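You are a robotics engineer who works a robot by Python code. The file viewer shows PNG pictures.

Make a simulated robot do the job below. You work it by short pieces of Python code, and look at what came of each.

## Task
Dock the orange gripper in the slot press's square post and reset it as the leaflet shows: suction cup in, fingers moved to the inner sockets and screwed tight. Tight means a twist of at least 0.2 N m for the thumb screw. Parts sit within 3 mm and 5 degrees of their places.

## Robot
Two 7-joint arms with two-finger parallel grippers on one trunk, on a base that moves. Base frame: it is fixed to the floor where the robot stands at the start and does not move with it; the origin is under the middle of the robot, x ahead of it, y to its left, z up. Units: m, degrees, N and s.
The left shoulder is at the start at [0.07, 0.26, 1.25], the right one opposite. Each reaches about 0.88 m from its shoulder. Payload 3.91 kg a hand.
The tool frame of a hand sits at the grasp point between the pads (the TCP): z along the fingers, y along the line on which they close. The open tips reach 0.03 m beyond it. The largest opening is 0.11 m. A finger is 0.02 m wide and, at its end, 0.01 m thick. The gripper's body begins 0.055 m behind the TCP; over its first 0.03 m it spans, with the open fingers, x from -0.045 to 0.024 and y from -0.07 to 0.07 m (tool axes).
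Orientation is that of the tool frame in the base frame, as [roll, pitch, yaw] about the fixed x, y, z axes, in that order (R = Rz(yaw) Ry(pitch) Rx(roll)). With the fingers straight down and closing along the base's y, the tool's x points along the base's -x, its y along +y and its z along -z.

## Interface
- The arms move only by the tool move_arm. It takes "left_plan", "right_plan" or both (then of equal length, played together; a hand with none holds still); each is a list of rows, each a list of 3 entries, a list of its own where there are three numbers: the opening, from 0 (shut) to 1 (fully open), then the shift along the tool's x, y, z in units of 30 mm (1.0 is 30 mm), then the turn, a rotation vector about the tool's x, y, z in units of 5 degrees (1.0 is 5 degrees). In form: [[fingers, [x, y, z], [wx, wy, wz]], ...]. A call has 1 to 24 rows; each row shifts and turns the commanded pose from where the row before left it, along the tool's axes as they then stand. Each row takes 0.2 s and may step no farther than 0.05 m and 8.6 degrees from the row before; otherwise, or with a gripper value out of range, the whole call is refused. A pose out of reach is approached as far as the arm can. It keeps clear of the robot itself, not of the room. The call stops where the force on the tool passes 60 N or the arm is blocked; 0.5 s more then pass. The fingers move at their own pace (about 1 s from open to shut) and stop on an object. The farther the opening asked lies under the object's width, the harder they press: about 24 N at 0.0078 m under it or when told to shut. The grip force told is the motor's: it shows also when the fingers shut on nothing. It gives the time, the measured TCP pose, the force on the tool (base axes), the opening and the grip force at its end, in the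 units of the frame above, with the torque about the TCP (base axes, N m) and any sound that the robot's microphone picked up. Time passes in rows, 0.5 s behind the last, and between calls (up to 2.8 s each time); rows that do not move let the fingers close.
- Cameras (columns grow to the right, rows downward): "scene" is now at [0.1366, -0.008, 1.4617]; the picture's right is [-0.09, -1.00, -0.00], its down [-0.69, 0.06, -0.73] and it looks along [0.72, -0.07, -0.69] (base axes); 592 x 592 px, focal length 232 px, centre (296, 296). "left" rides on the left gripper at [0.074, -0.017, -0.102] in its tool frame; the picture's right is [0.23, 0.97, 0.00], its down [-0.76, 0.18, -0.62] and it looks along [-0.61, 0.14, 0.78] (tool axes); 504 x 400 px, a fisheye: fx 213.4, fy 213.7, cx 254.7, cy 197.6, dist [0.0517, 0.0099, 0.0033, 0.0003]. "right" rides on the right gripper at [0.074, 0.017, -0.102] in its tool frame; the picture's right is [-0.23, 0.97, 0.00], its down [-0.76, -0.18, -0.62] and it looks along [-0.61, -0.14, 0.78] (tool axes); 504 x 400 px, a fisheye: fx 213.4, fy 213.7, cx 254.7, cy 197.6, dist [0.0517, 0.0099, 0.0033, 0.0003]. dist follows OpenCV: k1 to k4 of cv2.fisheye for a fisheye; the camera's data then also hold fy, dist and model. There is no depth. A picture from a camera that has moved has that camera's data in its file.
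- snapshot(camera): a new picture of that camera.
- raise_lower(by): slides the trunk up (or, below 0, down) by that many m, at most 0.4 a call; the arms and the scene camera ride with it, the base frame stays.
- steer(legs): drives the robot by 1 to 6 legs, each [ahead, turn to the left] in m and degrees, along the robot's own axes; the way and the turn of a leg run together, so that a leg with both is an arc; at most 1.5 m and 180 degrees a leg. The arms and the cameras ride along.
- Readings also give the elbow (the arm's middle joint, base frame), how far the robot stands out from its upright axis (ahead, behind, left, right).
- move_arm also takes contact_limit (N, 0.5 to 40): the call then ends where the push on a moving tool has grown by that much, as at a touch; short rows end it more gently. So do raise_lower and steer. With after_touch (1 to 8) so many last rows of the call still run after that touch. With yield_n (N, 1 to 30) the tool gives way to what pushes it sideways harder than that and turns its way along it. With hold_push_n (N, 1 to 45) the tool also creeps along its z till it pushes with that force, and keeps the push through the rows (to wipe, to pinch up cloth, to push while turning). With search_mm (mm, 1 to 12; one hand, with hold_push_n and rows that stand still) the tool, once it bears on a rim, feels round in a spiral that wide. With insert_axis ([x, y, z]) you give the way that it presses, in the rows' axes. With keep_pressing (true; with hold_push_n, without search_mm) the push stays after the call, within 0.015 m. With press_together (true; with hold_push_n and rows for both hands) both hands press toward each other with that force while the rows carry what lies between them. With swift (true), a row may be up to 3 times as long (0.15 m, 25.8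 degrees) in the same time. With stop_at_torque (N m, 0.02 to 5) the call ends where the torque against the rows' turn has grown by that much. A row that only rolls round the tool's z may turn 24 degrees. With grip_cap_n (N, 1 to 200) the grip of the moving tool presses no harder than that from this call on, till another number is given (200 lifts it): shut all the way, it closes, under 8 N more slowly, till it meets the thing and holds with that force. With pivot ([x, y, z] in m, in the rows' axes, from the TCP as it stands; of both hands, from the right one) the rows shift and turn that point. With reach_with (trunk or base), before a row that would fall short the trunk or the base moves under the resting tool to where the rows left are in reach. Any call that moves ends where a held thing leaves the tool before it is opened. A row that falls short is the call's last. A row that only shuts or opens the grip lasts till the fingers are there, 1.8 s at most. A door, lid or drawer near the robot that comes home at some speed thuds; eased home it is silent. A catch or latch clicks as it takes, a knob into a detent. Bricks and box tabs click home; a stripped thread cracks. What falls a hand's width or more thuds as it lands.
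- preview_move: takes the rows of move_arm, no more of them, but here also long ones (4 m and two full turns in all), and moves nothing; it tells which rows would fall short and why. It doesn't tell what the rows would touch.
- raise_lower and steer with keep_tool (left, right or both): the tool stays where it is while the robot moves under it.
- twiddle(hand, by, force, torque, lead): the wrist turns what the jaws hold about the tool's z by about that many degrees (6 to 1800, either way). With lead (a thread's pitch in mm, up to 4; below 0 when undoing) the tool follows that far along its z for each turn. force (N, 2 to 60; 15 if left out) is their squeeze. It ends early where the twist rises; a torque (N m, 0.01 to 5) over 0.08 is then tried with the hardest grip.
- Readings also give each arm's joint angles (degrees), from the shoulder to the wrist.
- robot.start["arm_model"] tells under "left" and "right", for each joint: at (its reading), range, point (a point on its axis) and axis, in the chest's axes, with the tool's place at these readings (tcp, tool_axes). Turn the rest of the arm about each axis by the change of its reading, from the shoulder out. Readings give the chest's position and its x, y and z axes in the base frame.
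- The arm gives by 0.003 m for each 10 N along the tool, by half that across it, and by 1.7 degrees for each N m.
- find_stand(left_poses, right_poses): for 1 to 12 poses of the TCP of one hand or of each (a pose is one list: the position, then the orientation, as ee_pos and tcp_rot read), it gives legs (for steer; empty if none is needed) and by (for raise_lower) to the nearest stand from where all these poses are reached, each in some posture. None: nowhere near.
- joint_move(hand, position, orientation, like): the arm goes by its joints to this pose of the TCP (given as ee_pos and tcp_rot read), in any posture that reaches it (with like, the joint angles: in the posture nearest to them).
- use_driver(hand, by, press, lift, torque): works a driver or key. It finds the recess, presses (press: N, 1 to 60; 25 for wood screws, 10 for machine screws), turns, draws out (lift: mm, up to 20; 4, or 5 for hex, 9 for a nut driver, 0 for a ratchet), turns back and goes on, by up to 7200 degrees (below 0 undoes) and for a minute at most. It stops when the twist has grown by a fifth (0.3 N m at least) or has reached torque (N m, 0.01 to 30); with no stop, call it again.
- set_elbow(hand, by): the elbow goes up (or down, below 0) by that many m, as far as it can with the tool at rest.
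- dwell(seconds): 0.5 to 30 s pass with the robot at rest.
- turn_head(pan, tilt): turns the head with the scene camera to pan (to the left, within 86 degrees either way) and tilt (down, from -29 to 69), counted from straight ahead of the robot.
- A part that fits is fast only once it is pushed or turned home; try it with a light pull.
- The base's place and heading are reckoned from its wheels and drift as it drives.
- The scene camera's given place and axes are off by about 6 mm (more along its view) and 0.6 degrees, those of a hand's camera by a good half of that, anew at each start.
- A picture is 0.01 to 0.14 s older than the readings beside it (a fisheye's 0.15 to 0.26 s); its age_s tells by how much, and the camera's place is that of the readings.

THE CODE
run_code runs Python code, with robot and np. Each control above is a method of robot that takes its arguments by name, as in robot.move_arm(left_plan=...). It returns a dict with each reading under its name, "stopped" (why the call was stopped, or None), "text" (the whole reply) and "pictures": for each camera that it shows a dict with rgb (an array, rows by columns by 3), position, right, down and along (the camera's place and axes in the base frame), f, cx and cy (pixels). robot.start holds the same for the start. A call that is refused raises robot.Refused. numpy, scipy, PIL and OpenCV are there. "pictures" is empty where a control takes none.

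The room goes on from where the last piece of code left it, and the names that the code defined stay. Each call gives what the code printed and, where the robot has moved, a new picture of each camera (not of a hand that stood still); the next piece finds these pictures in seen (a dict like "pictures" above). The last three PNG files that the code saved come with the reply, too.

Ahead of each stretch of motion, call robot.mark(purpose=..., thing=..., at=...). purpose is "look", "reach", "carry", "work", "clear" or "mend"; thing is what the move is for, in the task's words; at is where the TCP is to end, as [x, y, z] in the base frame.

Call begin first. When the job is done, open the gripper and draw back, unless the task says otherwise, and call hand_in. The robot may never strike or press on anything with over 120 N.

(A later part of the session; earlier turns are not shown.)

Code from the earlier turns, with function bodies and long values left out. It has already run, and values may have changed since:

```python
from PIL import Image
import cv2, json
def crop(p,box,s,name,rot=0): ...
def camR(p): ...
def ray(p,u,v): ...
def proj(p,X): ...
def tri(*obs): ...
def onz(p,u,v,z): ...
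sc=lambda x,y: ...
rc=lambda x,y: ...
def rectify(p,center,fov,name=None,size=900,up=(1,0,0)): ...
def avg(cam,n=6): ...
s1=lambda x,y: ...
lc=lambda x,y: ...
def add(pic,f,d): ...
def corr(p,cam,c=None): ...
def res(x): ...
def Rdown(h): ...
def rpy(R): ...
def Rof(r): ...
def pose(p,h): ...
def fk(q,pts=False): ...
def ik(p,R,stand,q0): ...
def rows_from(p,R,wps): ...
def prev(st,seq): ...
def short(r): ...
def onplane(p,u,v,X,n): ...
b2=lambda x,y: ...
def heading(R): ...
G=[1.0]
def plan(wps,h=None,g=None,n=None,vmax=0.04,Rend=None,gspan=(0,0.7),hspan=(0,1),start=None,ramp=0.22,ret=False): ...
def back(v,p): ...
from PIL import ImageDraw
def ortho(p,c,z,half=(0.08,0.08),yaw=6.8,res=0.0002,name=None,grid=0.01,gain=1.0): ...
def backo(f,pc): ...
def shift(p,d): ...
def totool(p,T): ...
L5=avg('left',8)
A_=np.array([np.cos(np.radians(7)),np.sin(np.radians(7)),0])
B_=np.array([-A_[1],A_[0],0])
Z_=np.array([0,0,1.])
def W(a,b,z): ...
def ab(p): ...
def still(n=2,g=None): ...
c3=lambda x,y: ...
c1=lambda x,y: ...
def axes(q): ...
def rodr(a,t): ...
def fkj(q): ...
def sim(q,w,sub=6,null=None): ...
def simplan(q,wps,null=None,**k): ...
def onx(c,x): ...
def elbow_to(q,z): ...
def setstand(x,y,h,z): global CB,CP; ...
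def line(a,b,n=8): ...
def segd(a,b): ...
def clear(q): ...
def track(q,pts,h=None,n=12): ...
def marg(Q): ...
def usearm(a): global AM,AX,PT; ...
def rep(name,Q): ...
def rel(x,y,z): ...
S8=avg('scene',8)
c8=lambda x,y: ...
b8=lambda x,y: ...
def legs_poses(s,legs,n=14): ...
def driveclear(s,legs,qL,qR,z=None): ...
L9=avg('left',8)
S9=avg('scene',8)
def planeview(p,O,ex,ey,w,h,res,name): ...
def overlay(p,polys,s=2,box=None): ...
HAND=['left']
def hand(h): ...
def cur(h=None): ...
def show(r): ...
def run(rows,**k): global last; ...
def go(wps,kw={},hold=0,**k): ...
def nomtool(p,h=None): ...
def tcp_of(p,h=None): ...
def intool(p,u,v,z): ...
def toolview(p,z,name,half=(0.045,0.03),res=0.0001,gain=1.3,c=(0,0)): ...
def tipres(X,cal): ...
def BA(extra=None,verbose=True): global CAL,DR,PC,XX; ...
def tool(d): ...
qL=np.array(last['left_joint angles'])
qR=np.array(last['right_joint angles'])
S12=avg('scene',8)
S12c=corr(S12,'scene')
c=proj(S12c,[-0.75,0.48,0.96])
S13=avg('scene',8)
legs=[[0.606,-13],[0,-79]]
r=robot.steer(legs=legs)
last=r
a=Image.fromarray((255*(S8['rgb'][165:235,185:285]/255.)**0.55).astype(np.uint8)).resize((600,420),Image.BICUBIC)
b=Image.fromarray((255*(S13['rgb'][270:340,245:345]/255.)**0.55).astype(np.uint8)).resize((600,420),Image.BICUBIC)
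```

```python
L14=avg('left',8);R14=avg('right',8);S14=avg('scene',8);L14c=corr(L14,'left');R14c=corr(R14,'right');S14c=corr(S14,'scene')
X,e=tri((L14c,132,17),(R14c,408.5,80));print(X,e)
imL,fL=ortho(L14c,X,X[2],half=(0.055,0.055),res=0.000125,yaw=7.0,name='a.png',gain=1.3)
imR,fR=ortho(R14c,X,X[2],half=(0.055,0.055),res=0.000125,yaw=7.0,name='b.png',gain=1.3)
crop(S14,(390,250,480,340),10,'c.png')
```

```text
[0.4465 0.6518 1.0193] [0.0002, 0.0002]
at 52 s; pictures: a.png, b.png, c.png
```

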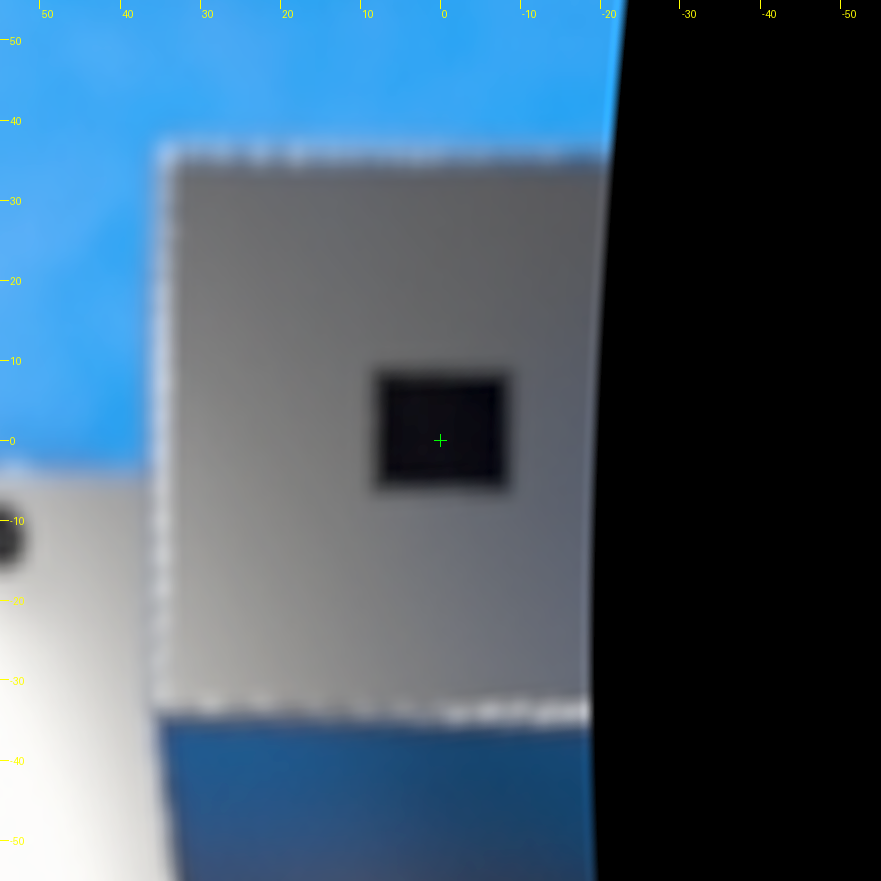

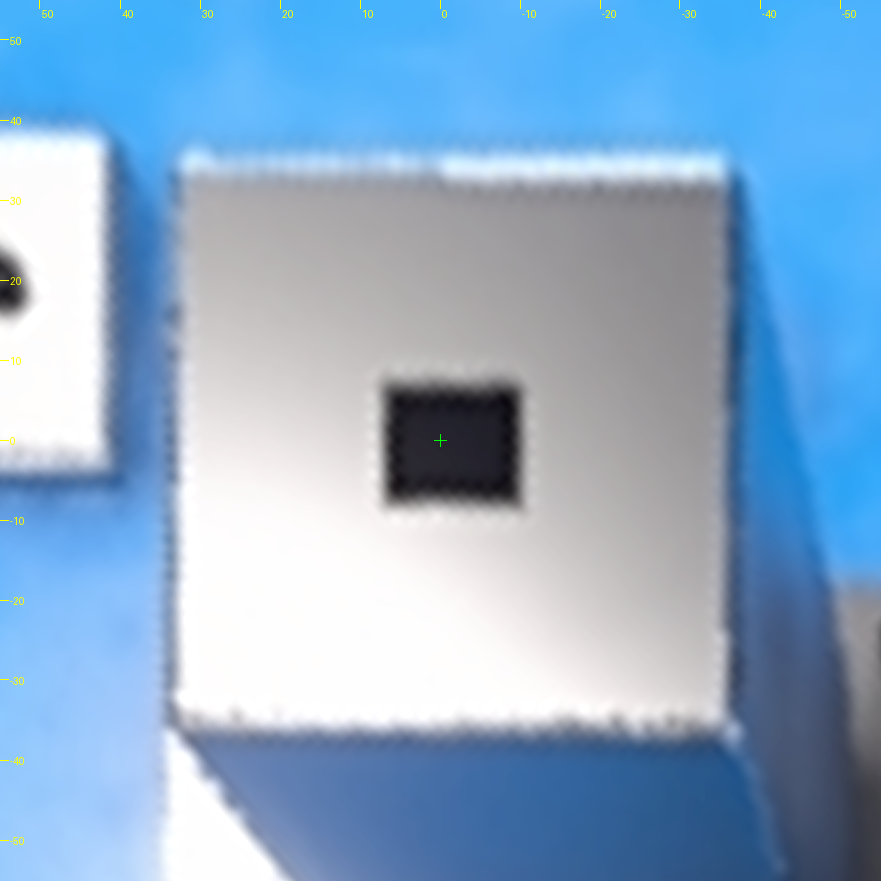

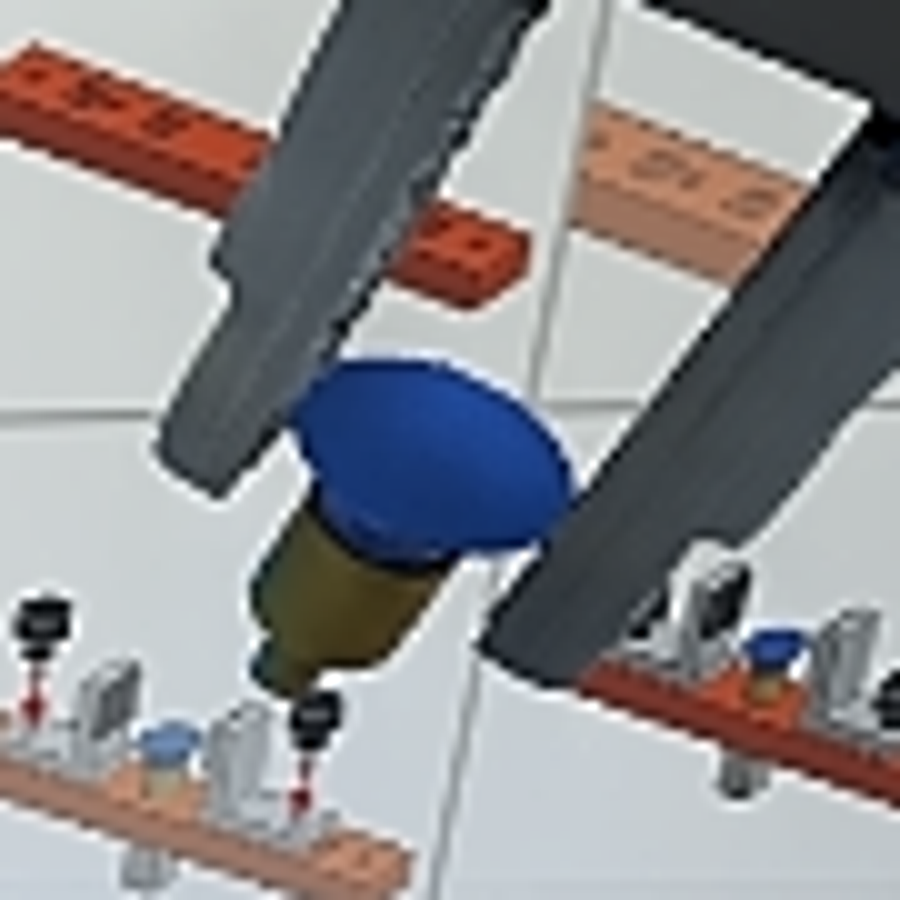

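```python
hand('left');YB=6.2
def setyaw(y):
    global A_,B_
    A_=np.array([np.cos(np.radians(y)),np.sin(np.radians(y)),0]);B_=np.array([-A_[1],A_[0],0])
setyaw(YB)
P0=np.array([0.447,0.651,1.018])
robot.mark(purpose="carry",thing="orange gripper",at=[0.447,0.651,1.051])
r=go([P0-0.034*A_+0.085*Z_],h=YB-90,hold=2,n=8)
L15=avg('left',8);R15=avg('right',8);S15=avg('scene',8);T15=cur();L15c=corr(L15,'left');R15c=corr(R15,'right')
im15,f15=ortho(L15c,P0,P0[2],half=(0.055,0.055),res=0.000125,yaw=YB,name='a.png',gain=1.3)
_=rectify(R15c,P0+[0,0,0.03],35,'b.png',up=(0,0,1))
print(tcp_of(L15)[0],rpy(tcp_of(L15)[1]))
```

```text
t: 54.6 | left_ee_pos: [0.4141, 0.6473, 1.1013] | left_tcp_rot: [-179.9, -0.2, -84.1] | left_wrist_force: [0.0, 0.8, -8.1] | left_mean force: [0.39, -0.43, -7.87] | left_ft_torque: [0.0, 0.0, -0.01] | left_width: 0.0358 | left_gripper_force: 23.9 | left_joint angles: [130.4, 1.5, -104.0, 103.7, -66.7, 35.9, -73.8] | left_elbow: [0.3261, 0.878, 1.4107] | left joints allow a turn about the tool's z of: [110.0, -250.0] | chest position: [-0.0158, 0.6114, 1.1699] | stops so far: 1
[0.4133585  0.64810152 1.10005241] [-179.8632874    -0.2406545   -83.99573051]
at 55 s; pictures: scene, left, a.png, b.png
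```

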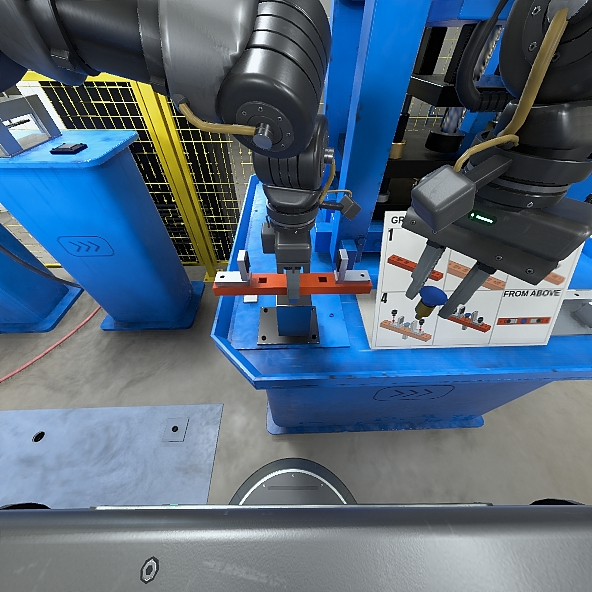

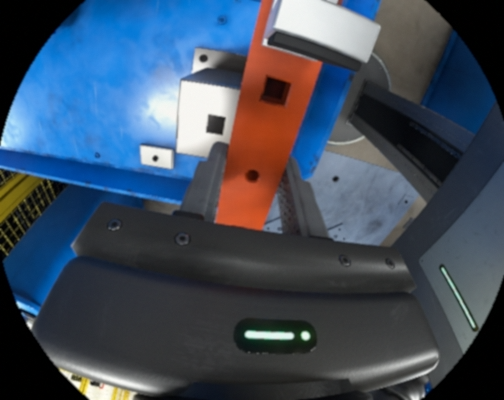

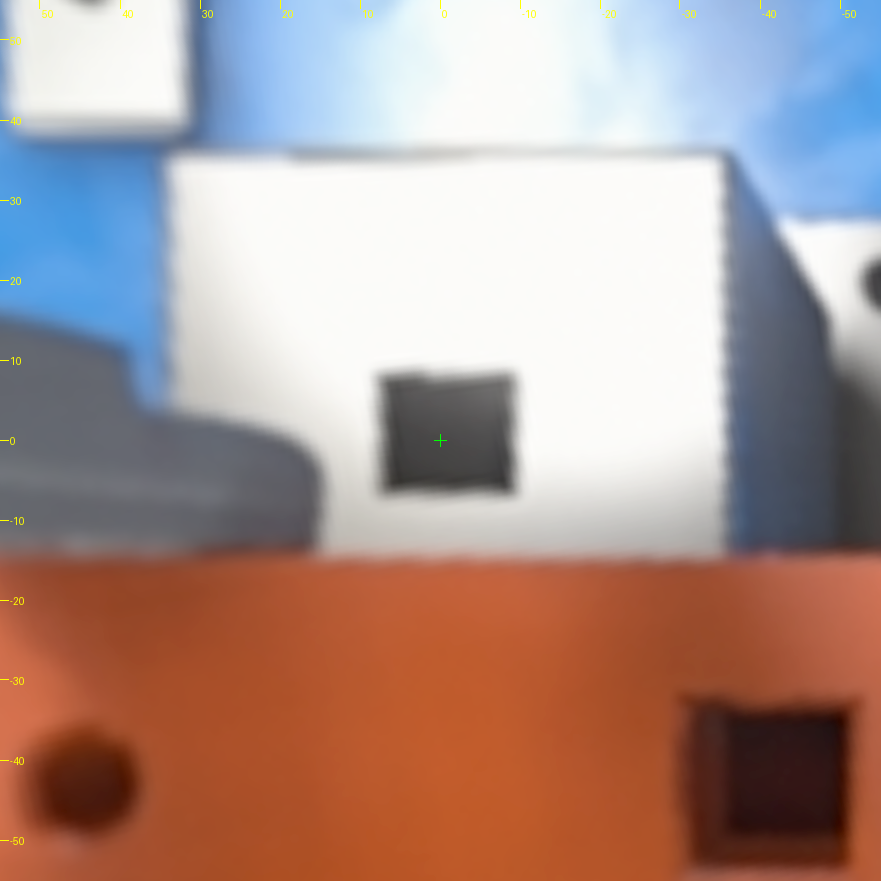

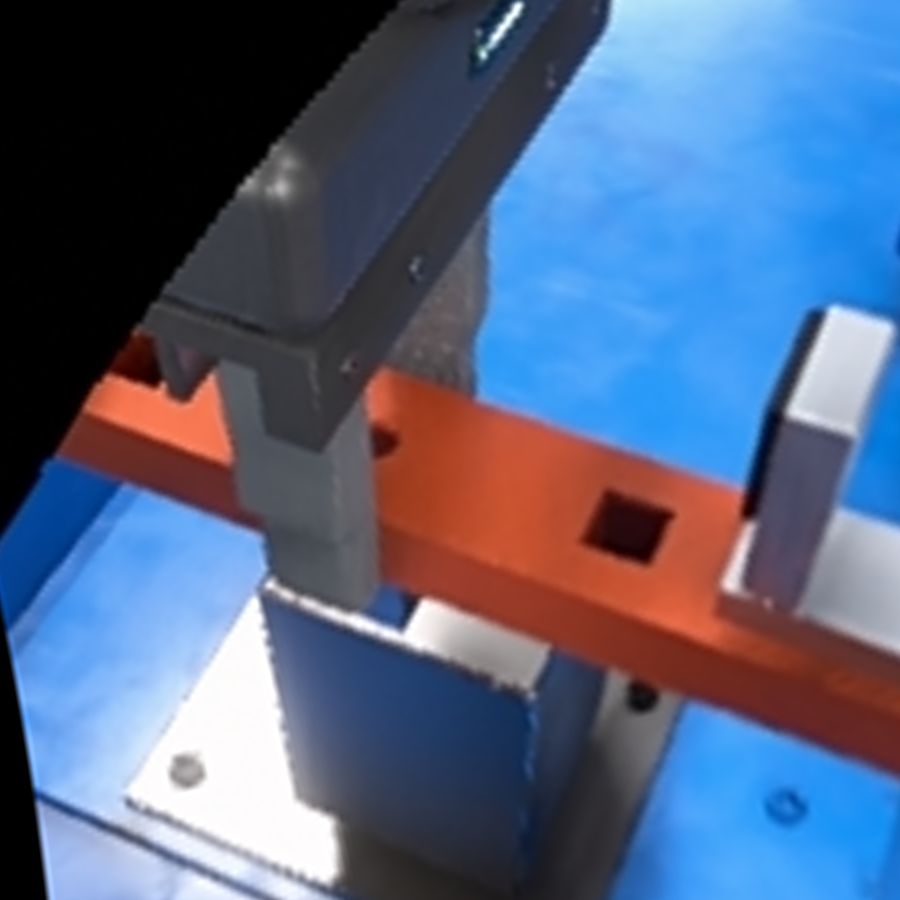

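```python
def darkc(p,z,c,rad,name=None,res=0.0001,ch=0,frac=0.5):
    """centroid of a dark spot near tool point c on tool plane z"""
    q=corr(nomtool(p),HAND[0]);n=int(rad/res);g=np.arange(-n,n+1)*res;xx,yy=np.meshgrid(c[0]+g,c[1]+g)
    m=proj(q,np.stack([xx,yy,xx*0+z],-1)).astype(np.float32)
    im=cv2.remap(p['rgb'],m[...,0],m[...,1],cv2.INTER_CUBIC)[...,ch].astype(float)
    rr=np.hypot(xx-c[0],yy-c[1]);bg=np.median(im[(rr>0.85*rad)&(rr<rad)]);dk=np.percentile(im[rr<rad],12)
    mk=((im<dk+frac*(bg-dk))&(rr<rad)).astype(np.uint8);k,lab,st,_=cv2.connectedComponentsWithStats(mk);i=1+np.argmax(st[1:,4]);mk=lab==i
    return np.array([xx[mk].mean(),yy[mk].mean(),z]).round(5),(st[i,2:4]*res).round(4)
bh,s_=darkc(L15,0.0128,(0,0),0.008);print('bar hole',bh,s_,darkc(L15,0.0128,(0.0525,0),0.013),'| L5',darkc(L5,0.0128,(0,0),0.008),darkc(L5,0.0128,(0.0525,0),0.013))
u=backo(f15,L15c)(447.5,433.5);ph=intool(L15,u[1],u[2],0.0822);print('post hole',ph)
robot.mark(purpose="carry",thing="orange gripper",at=[0.448,0.650,1.051])
p,R=cur()
r=go([tool([ph[0]-bh[0],ph[1]-bh[1],0.013])],h=heading(R)+0.3,hold=2,n=4)
L16=avg('left',8);g16=toolview(L16,0.069,'a.png',half=(0.045,0.045),res=0.0001)
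```

```text
bar hole [-3.10e-04 -5.00e-05  1.28e-02] [0.0084 0.008 ] (array([ 0.05234, -0.00055,  0.0128 ]), array([0.0135, 0.0135])) | L5 (array([-0.00038,  0.00018,  0.0128 ]), array([0.0086, 0.0089])) (array([ 0.05588, -0.00164,  0.0128 ]), array([0.0189, 0.0201]))
post hole [ 0.00120632 -0.03438307  0.0822    ]
t: 55.8 | left_ee_pos: [0.4481, 0.6483, 1.0897] | left_tcp_rot: [-179.9, 0.3, -83.5] | left_wrist_force: [-0.5, -0.6, -7.3] | left_mean force: [0.03, -0.25, -7.47] | left_ft_torque: [0.02, 0.0, 0.0] | left_width: 0.0358 | left_gripper_force: 24.2 | left_joint angles: [128.7, -0.5, -108.3, 96.5, -66.9, 36.3, -80.1] | left_elbow: [0.3362, 0.8665, 1.3993] | left joints allow a turn about the tool's z of: [100.0, -250.0] | chest position: [-0.0153, 0.6118, 1.1695] | stops so far: 1
at 56 s; pictures: scene, left, a.png
```

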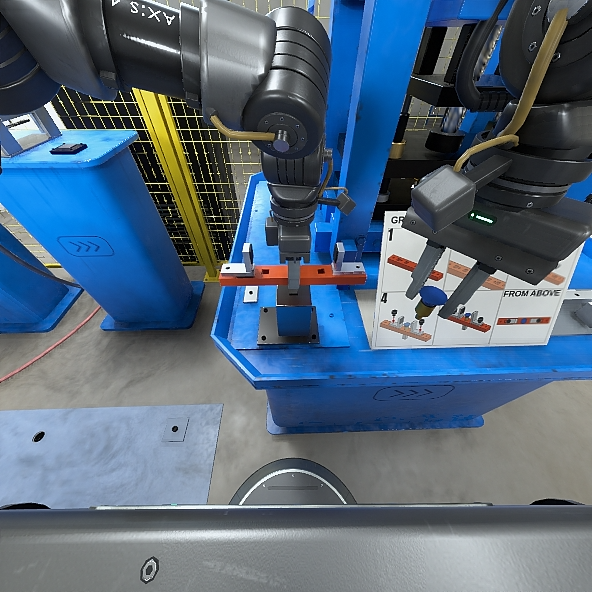

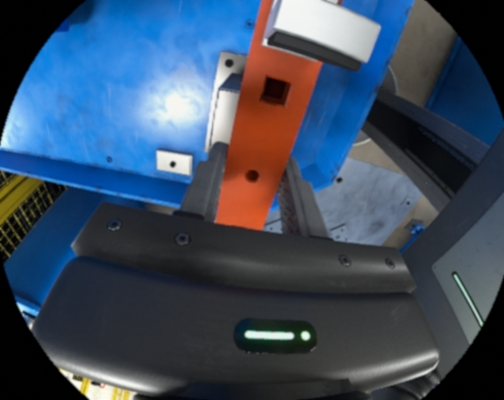

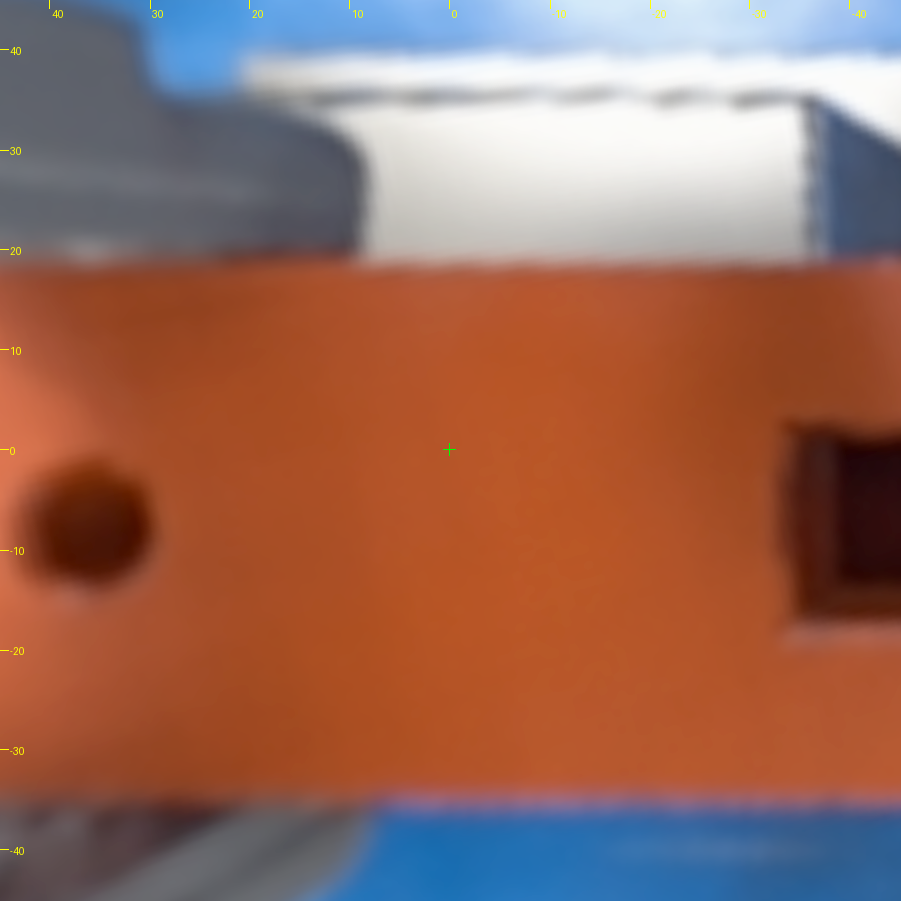

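```python
def steps(ds,g=None): return [[G[0] if g is None else g,[float(v)/0.03 for v in d],[0,0,0]] for d in ds]
robot.mark(purpose="carry",thing="orange gripper",at=[0.448,0.648,1.051])
r=run(steps([(0.0008,-0.0003,0.003)]+[(0,0,0.005)]*8),contact_limit=12)
```

```text
t: 58.1 | left_ee_pos: [0.4465, 0.6486, 1.0492] | left_tcp_rot: [-179.8, -0.1, -83.5] | left_wrist_force: [1.7, 0.1, 2.3] | left_ft_torque: [-0.29, 0.12, 0.05] | left_width: 0.0358 | left_gripper_force: 23.8 | left_joint angles: [124.8, -0.5, -109.9, 99.3, -64.1, 31.0, -77.4] | left_elbow: [0.3491, 0.8718, 1.3782] | left joints allow a turn about the tool's z of: [100.0, -250.0] | chest position: [-0.0158, 0.6117, 1.1694] | stops so far: 1
at 58 s; pictures: scene, left
```

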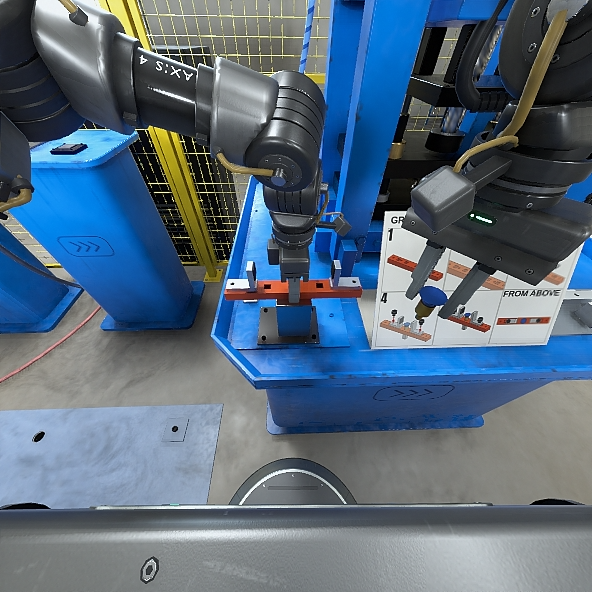

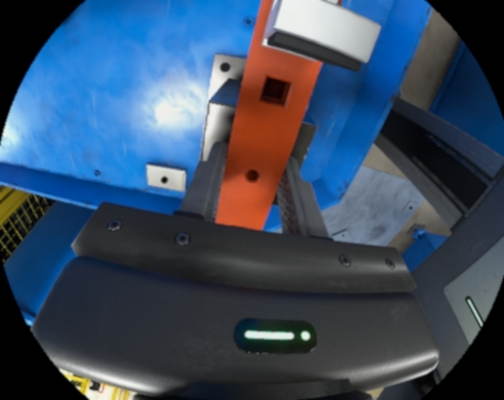

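```python
robot.mark(purpose="work",thing="orange gripper",at=[0.447,0.648,1.048])
r=run(steps([(0,0,0.002)]*3)+still(2),contact_limit=20)
L17=avg('left',8);R17=avg('right',8);S17=avg('scene',8)
g17=toolview(L17,0.033,'a.png',half=(0.045,0.045),res=0.0001)
_=rectify(corr(R17,'right'),P0+[0,0,0.01],35,'b.png',up=(0,0,1))
crop(S17,(215,250,375,350),7,'c.png')
```

```text
t: 59.3 | left_ee_pos: [0.4465, 0.6486, 1.0492] | left_tcp_rot: [-179.9, 0.0, -83.5] | left_wrist_force: [0.9, 0.6, 16.9] | left_mean force: [1.2, 1.68, 16.62] | left_ft_torque: [-0.05, 0.04, -0.05] | left_width: 0.0358 | left_gripper_force: 24.3 | left_joint angles: [124.7, -0.7, -110.0, 98.8, -64.2, 31.1, -77.7] | left_elbow: [0.3503, 0.8674, 1.3792] | left joints allow a turn about the tool's z of: [100.0, -250.0] | chest position: [-0.0163, 0.6126, 1.1702] | stops so far: 1
at 59 s; pictures: scene, a.png, b.png, c.png
```

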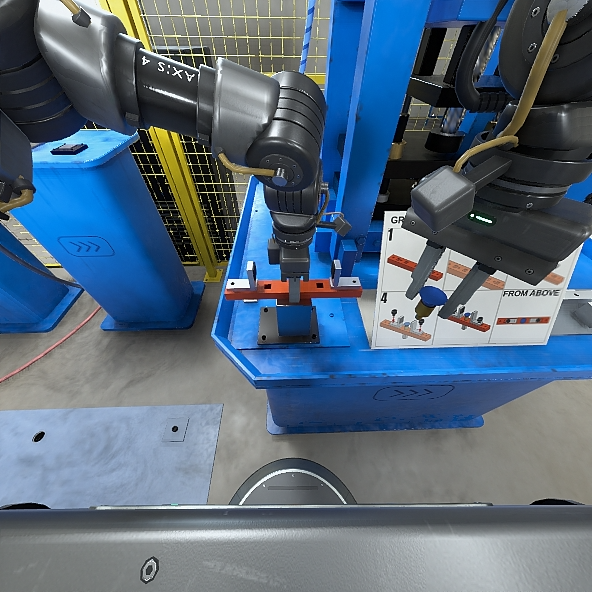

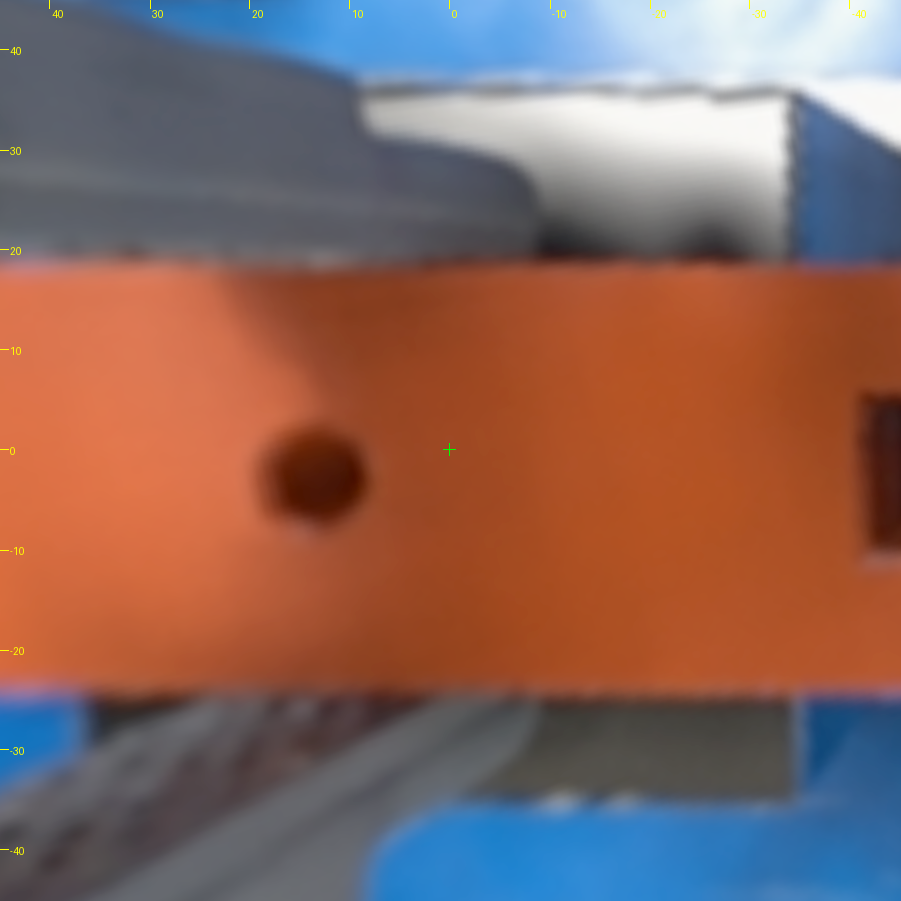

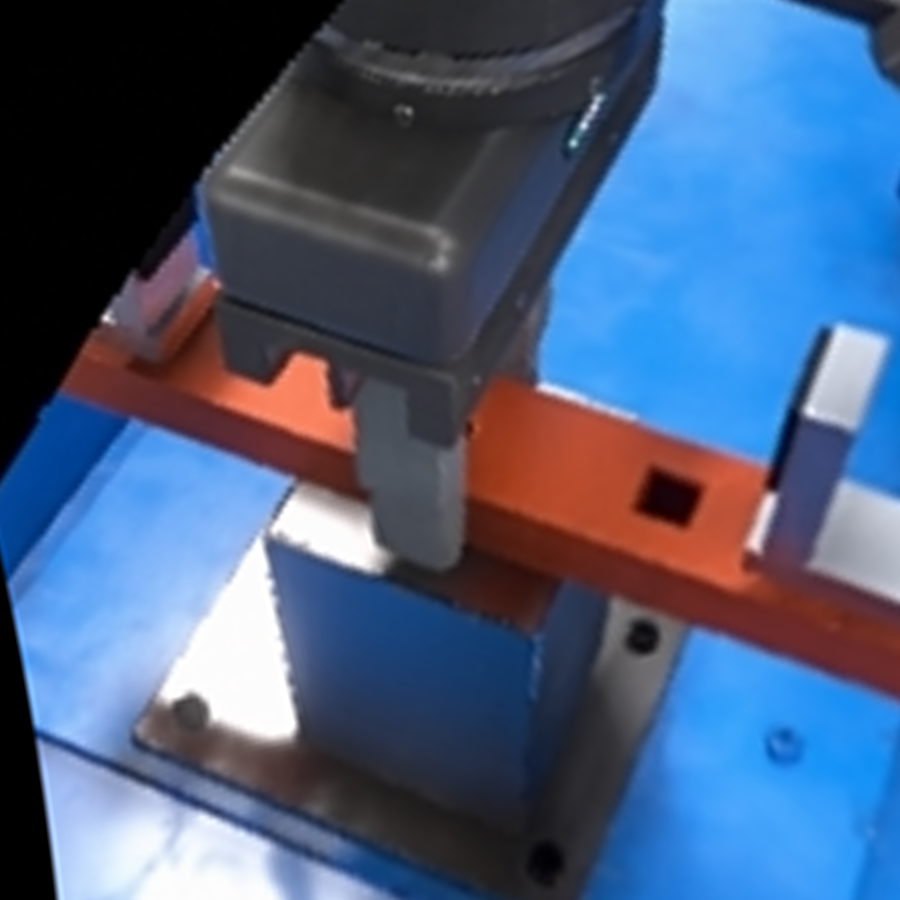

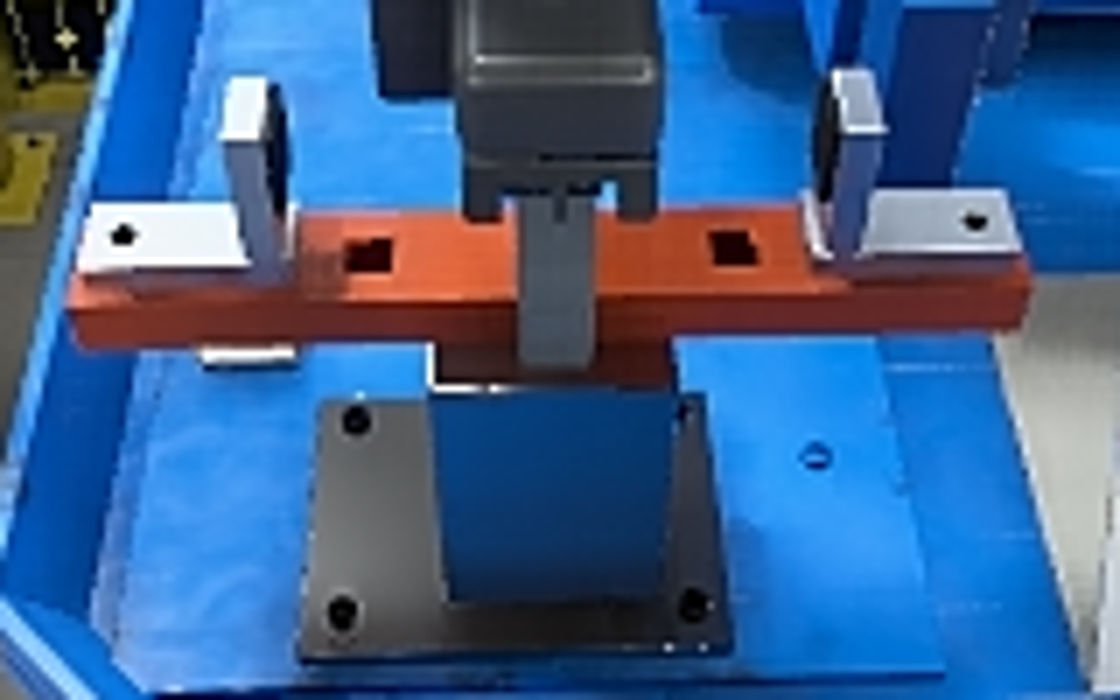

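```python
DOCK=cur()
robot.mark(purpose="work",thing="orange gripper",at=[0.447,0.648,1.051])
r=run(steps([(0,0,-0.004)]*3+[(0,0,-0.001)])+still(3))
```

```text
t: 60.8 | left_ee_pos: [0.4475, 0.6474, 1.053] | left_tcp_rot: [179.9, 0.4, -83.6] | left_wrist_force: [-0.1, 2.4, -7.8] | left_mean force: [-0.15, 2.59, -8.06] | left_ft_torque: [0.09, 0.03, -0.03] | left_width: 0.0358 | left_gripper_force: 23.7 | left_joint angles: [125.2, -1.0, -109.8, 98.6, -64.7, 31.8, -77.8] | left_elbow: [0.3449, 0.8623, 1.3797] | left joints allow a turn about the tool's z of: [100.0, -250.0] | chest position: [-0.0153, 0.6124, 1.1702] | stops so far: 1
at 61 s; pictures: scene, left
```

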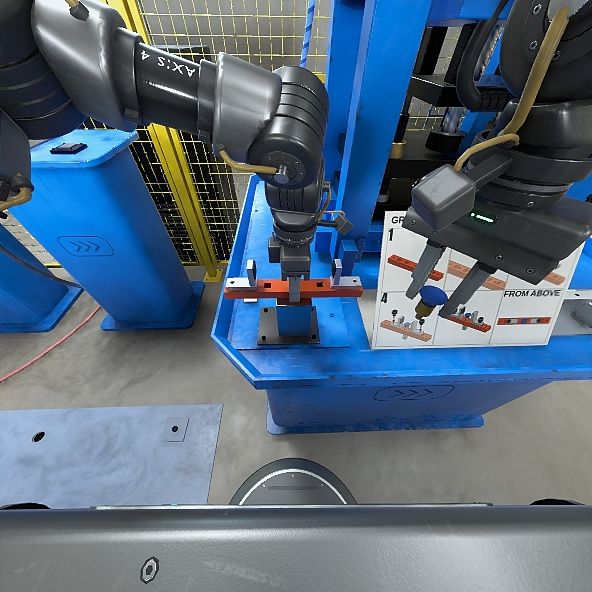

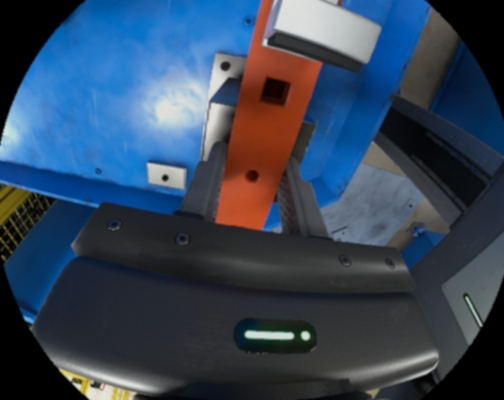

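```python
def boxl(x0,x1,y0,y1,z0,z1):
    a=[(x0,y0),(x1,y0),(x1,y1),(x0,y1),(x0,y0)]
    return [[(x,y,z) for x,y in a] for z in(z0,z1)]+[[(x,y,z0),(x,y,z1)] for x,y in a[:4]]
def ov(p,polys,T,center,fov,name,gain=1.5):
    v=rectify(p,center,fov,up=(0,0,1),size=1000);I=Image.fromarray((255*(v['rgb']/255.)**(1/gain)).astype(np.uint8));D=ImageDraw.Draw(I)
    for P_,col in polys:
        for l in P_: D.line([tuple(x) for x in proj(v,np.array(l)@T[1].T+T[0])],fill=col)
    I.save(name);return v
mod=[(boxl(-0.1375,0.1375,-0.018,0.018,0.0128,0.0328),(0,255,0)),([[(-0.0097,0.018,0.03),(0.0097,0.018,0.03),(0.0097,0.027,0.03),(-0.0097,0.027,0.03),(-0.0097,0.018,0.03)]],(255,255,0)),(boxl(-0.008,0.008,-0.007,0.007,0.0328,0.063),(0,255,255))]
T14=tcp_of(L14,'left')
_=ov(S14c,mod,T14,T14[0]+[0,0,-0.03],26,'a.png')
T9=tcp_of(L9,'left');_=ov(corr(S9,'scene'),mod,T9,T9[0]+[0,0,-0.03],26,'b.png')
_=ov(R15c,mod,tcp_of(L15,'left'),T15[0]+[0,0,-0.03],22,'c.png')
```

```text
at 61 s; pictures: a.png, b.png, c.png
```

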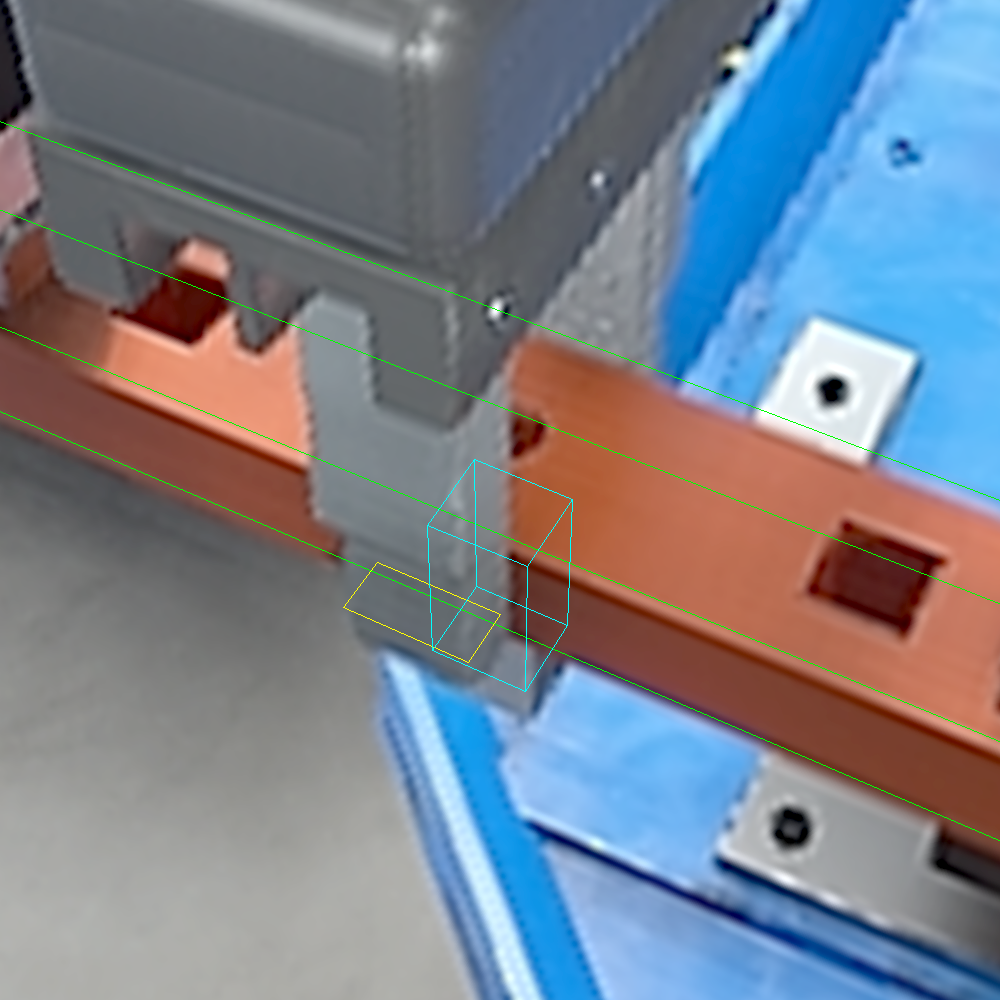

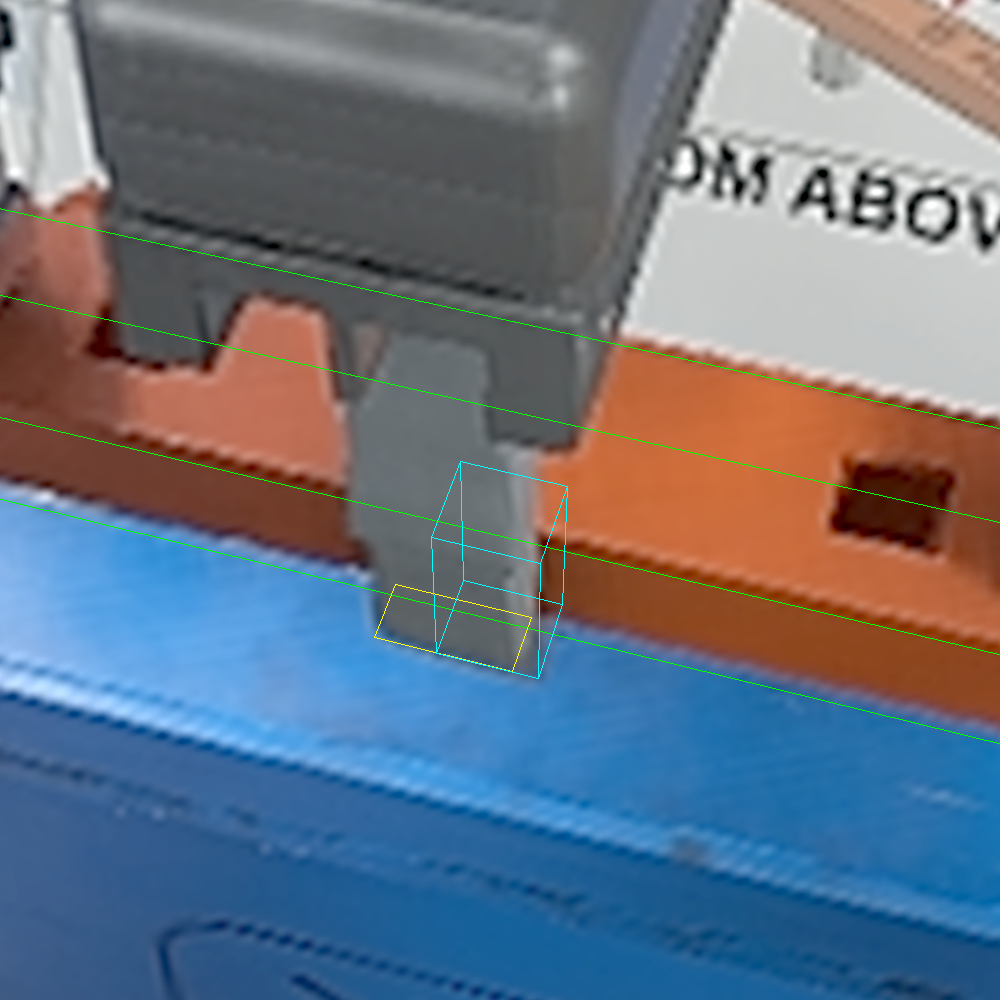

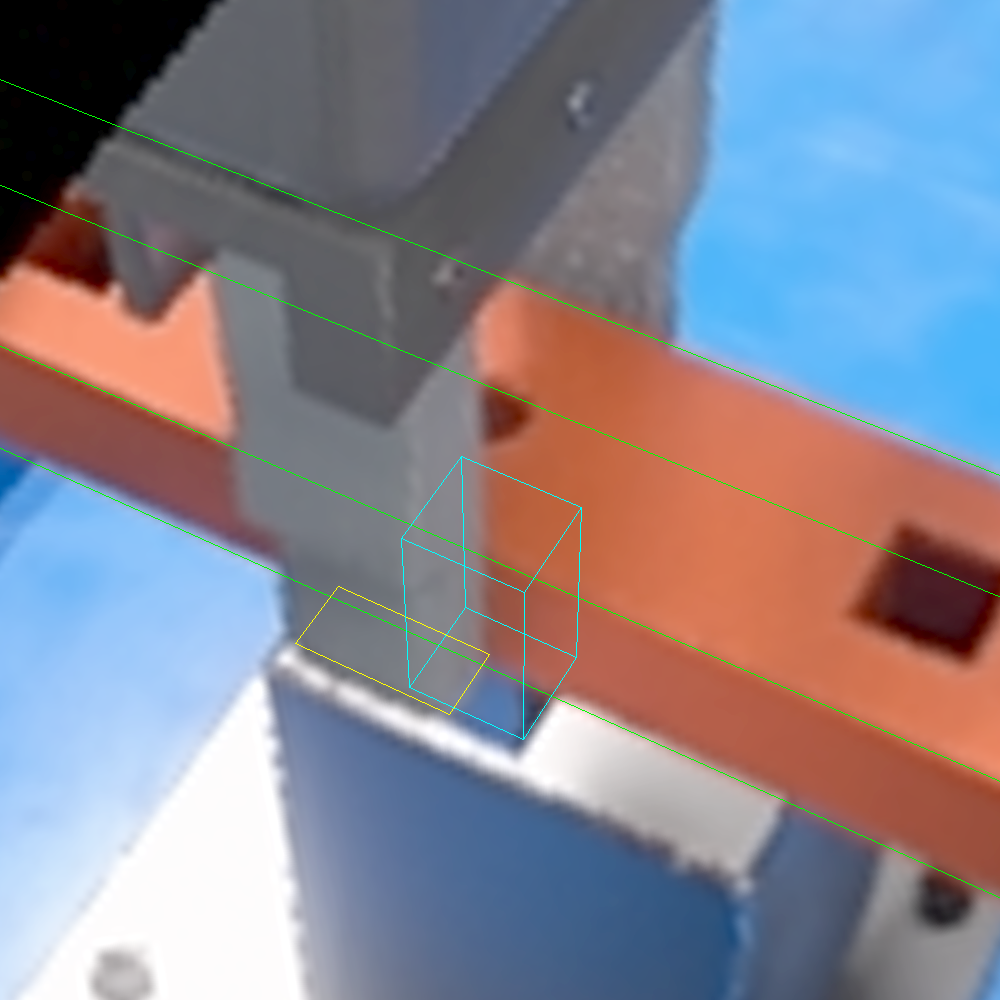

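```python
robot.mark(purpose="work",thing="orange gripper",at=[0.447,0.648,1.049])
r=run(steps([(-0.0007,0,-0.006),(0,0,-0.01),(0,0,-0.01),(0,0,-0.004)]))
r=run(steps([(0,0,0.005)]*5+[(0,0,0.0015)]*8),contact_limit=3)
```

```text
t: 62.0 | left_ee_pos: [0.4478, 0.6473, 1.0827] | left_tcp_rot: [-179.9, 0.3, -83.6] | left_wrist_force: [-0.4, -0.5, -6.9] | left_ft_torque: [0.0, 0.0, 0.0] | left_width: 0.0358 | left_gripper_force: 24.7 | left_joint angles: [128.3, -0.5, -108.7, 97.2, -66.2, 35.5, -79.4] | left_elbow: [0.3366, 0.8675, 1.3959] | left joints allow a turn about the tool's z of: [100.0, -250.0] | chest position: [-0.0154, 0.6119, 1.1702] | stops so far: 1
t: 63.7 | left_ee_pos: [0.4476, 0.6493, 1.0621] | left_tcp_rot: [-179.9, 0.1, -83.6] | left_wrist_force: [0.1, -0.2, -6.4] | left_ft_torque: [-0.04, -0.03, -0.02] | left_width: 0.0358 | left_gripper_force: 23.9 | left_joint angles: [126.0, -0.4, -109.1, 98.6, -65.2, 32.6, -78.2] | left_elbow: [0.3483, 0.8717, 1.3835] | left joints allow a turn about the tool's z of: [100.0, -250.0] | chest position: [-0.0153, 0.6119, 1.1702] | stops so far: 1 | stopped in row 6 (left hand): the force on the tool changed by as much as was asked; the commanded pose now lies on the row's line, as far along as the tool got
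at 64 s; pictures: scene, left
```

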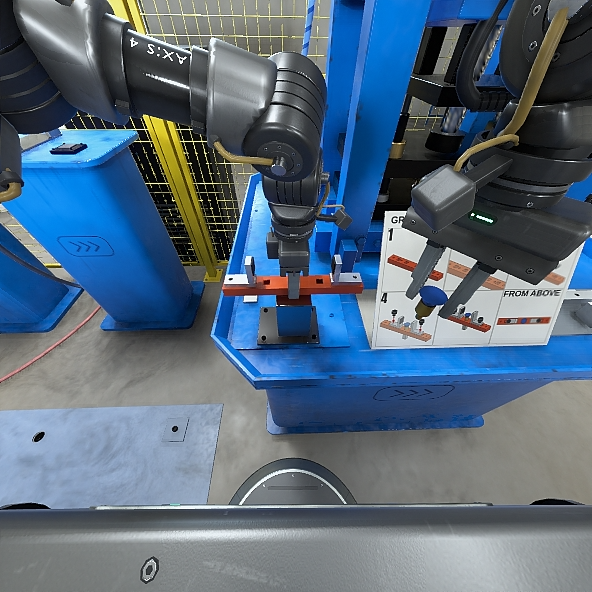

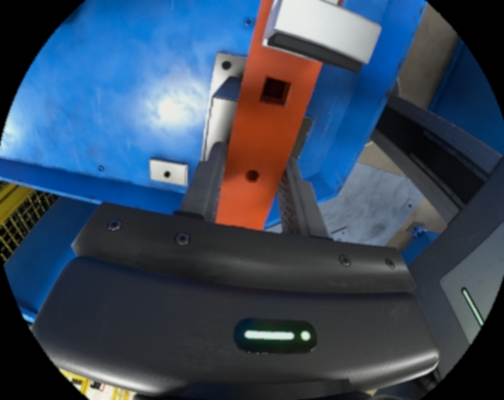

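```python
r=run(steps([(0,0,0.004)]*3+[(0,0,0.002)]*6)+still(3),contact_limit=40)
```

```text
t: 66.2 | left_ee_pos: [0.4483, 0.6502, 1.051] | left_tcp_rot: [-179.9, 0.1, -83.6] | left_wrist_force: [3.6, 2.4, 21.2] | left_mean force: [4.13, 2.33, 21.02] | left_ft_torque: [0.13, 0.21, -0.06] | left_width: 0.0358 | left_gripper_force: 23.6 | left_joint angles: [124.4, -0.6, -109.6, 98.7, -64.8, 30.9, -78.0] | left_elbow: [0.3534, 0.8687, 1.3779] | left joints allow a turn about the tool's z of: [100.0, -250.0] | chest position: [-0.0172, 0.612, 1.1698] | stops so far: 1
at 66 s; pictures: scene, left
```

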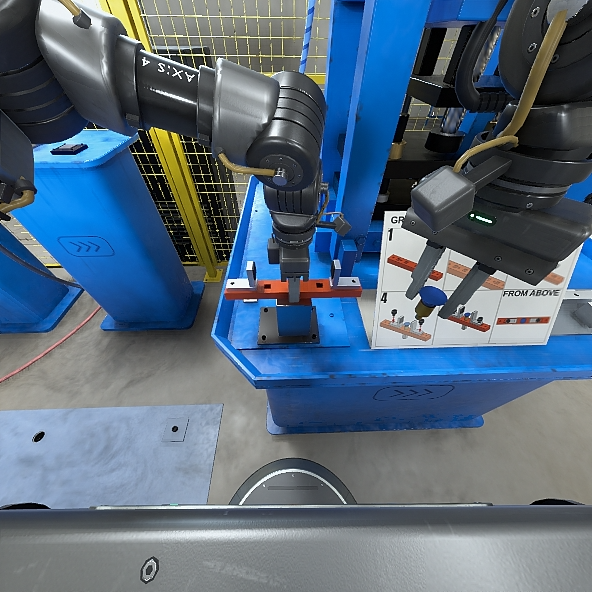

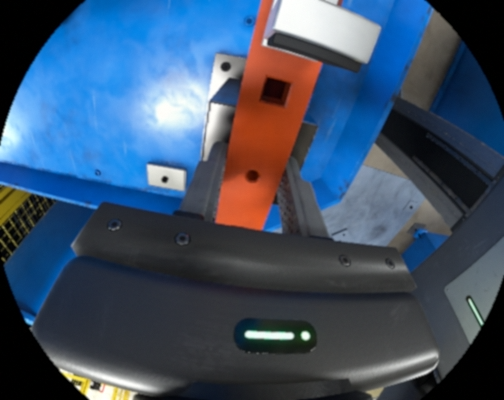

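```python
L18=avg('left',8)
def edges_post(p):
    q=corr(nomtool(p),'left');out=[]
    for sgn in(-1,1):
        ys=sgn*np.arange(0.030,0.041,0.0001);xs=np.arange(0.018,0.031,0.0005);xx,yy=np.meshgrid(xs,ys)
        m=proj(q,np.stack([xx,yy,xx*0+0.033],-1)).astype(np.float32);im=cv2.remap(p['rgb'].astype(np.float32),m[...,0],m[...,1],cv2.INTER_CUBIC).mean(1)
        out.append(ys[np.argmin(im.mean(1))] if sgn<0 else ys[np.argmax(np.gradient(im[:,2]-im[:,0]))])
    return np.round(out,4)
print(edges_post(L17),edges_post(L18),tcp_of(L17)[0],tcp_of(L18)[0])
r=run(steps([(0,0,-0.004)]*2+[(0,0,-0.0025),(0,0,-0.0015),(0,0,-0.0008)])+still(4))
```

```text
[-0.0358  0.0357] [-0.0353  0.0364] [0.44678449 0.64839828 1.0507322 ] [0.44764587 0.64951381 1.04979273]
t: 68.1 | left_ee_pos: [0.4483, 0.6483, 1.0523] | left_tcp_rot: [-180.0, 0.1, -83.7] | left_wrist_force: [0.6, -0.1, -6.5] | left_mean force: [0.62, 0.22, -7.79] | left_ft_torque: [-0.02, -0.05, 0.03] | left_width: 0.0358 | left_gripper_force: 23.8 | left_joint angles: [124.7, -0.5, -109.3, 99.1, -65.0, 31.1, -77.7] | left_elbow: [0.3512, 0.8696, 1.3763] | left joints allow a turn about the tool's z of: [100.0, -250.0] | chest position: [-0.0156, 0.6118, 1.1694] | stops so far: 1
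at 68 s; pictures: scene
```

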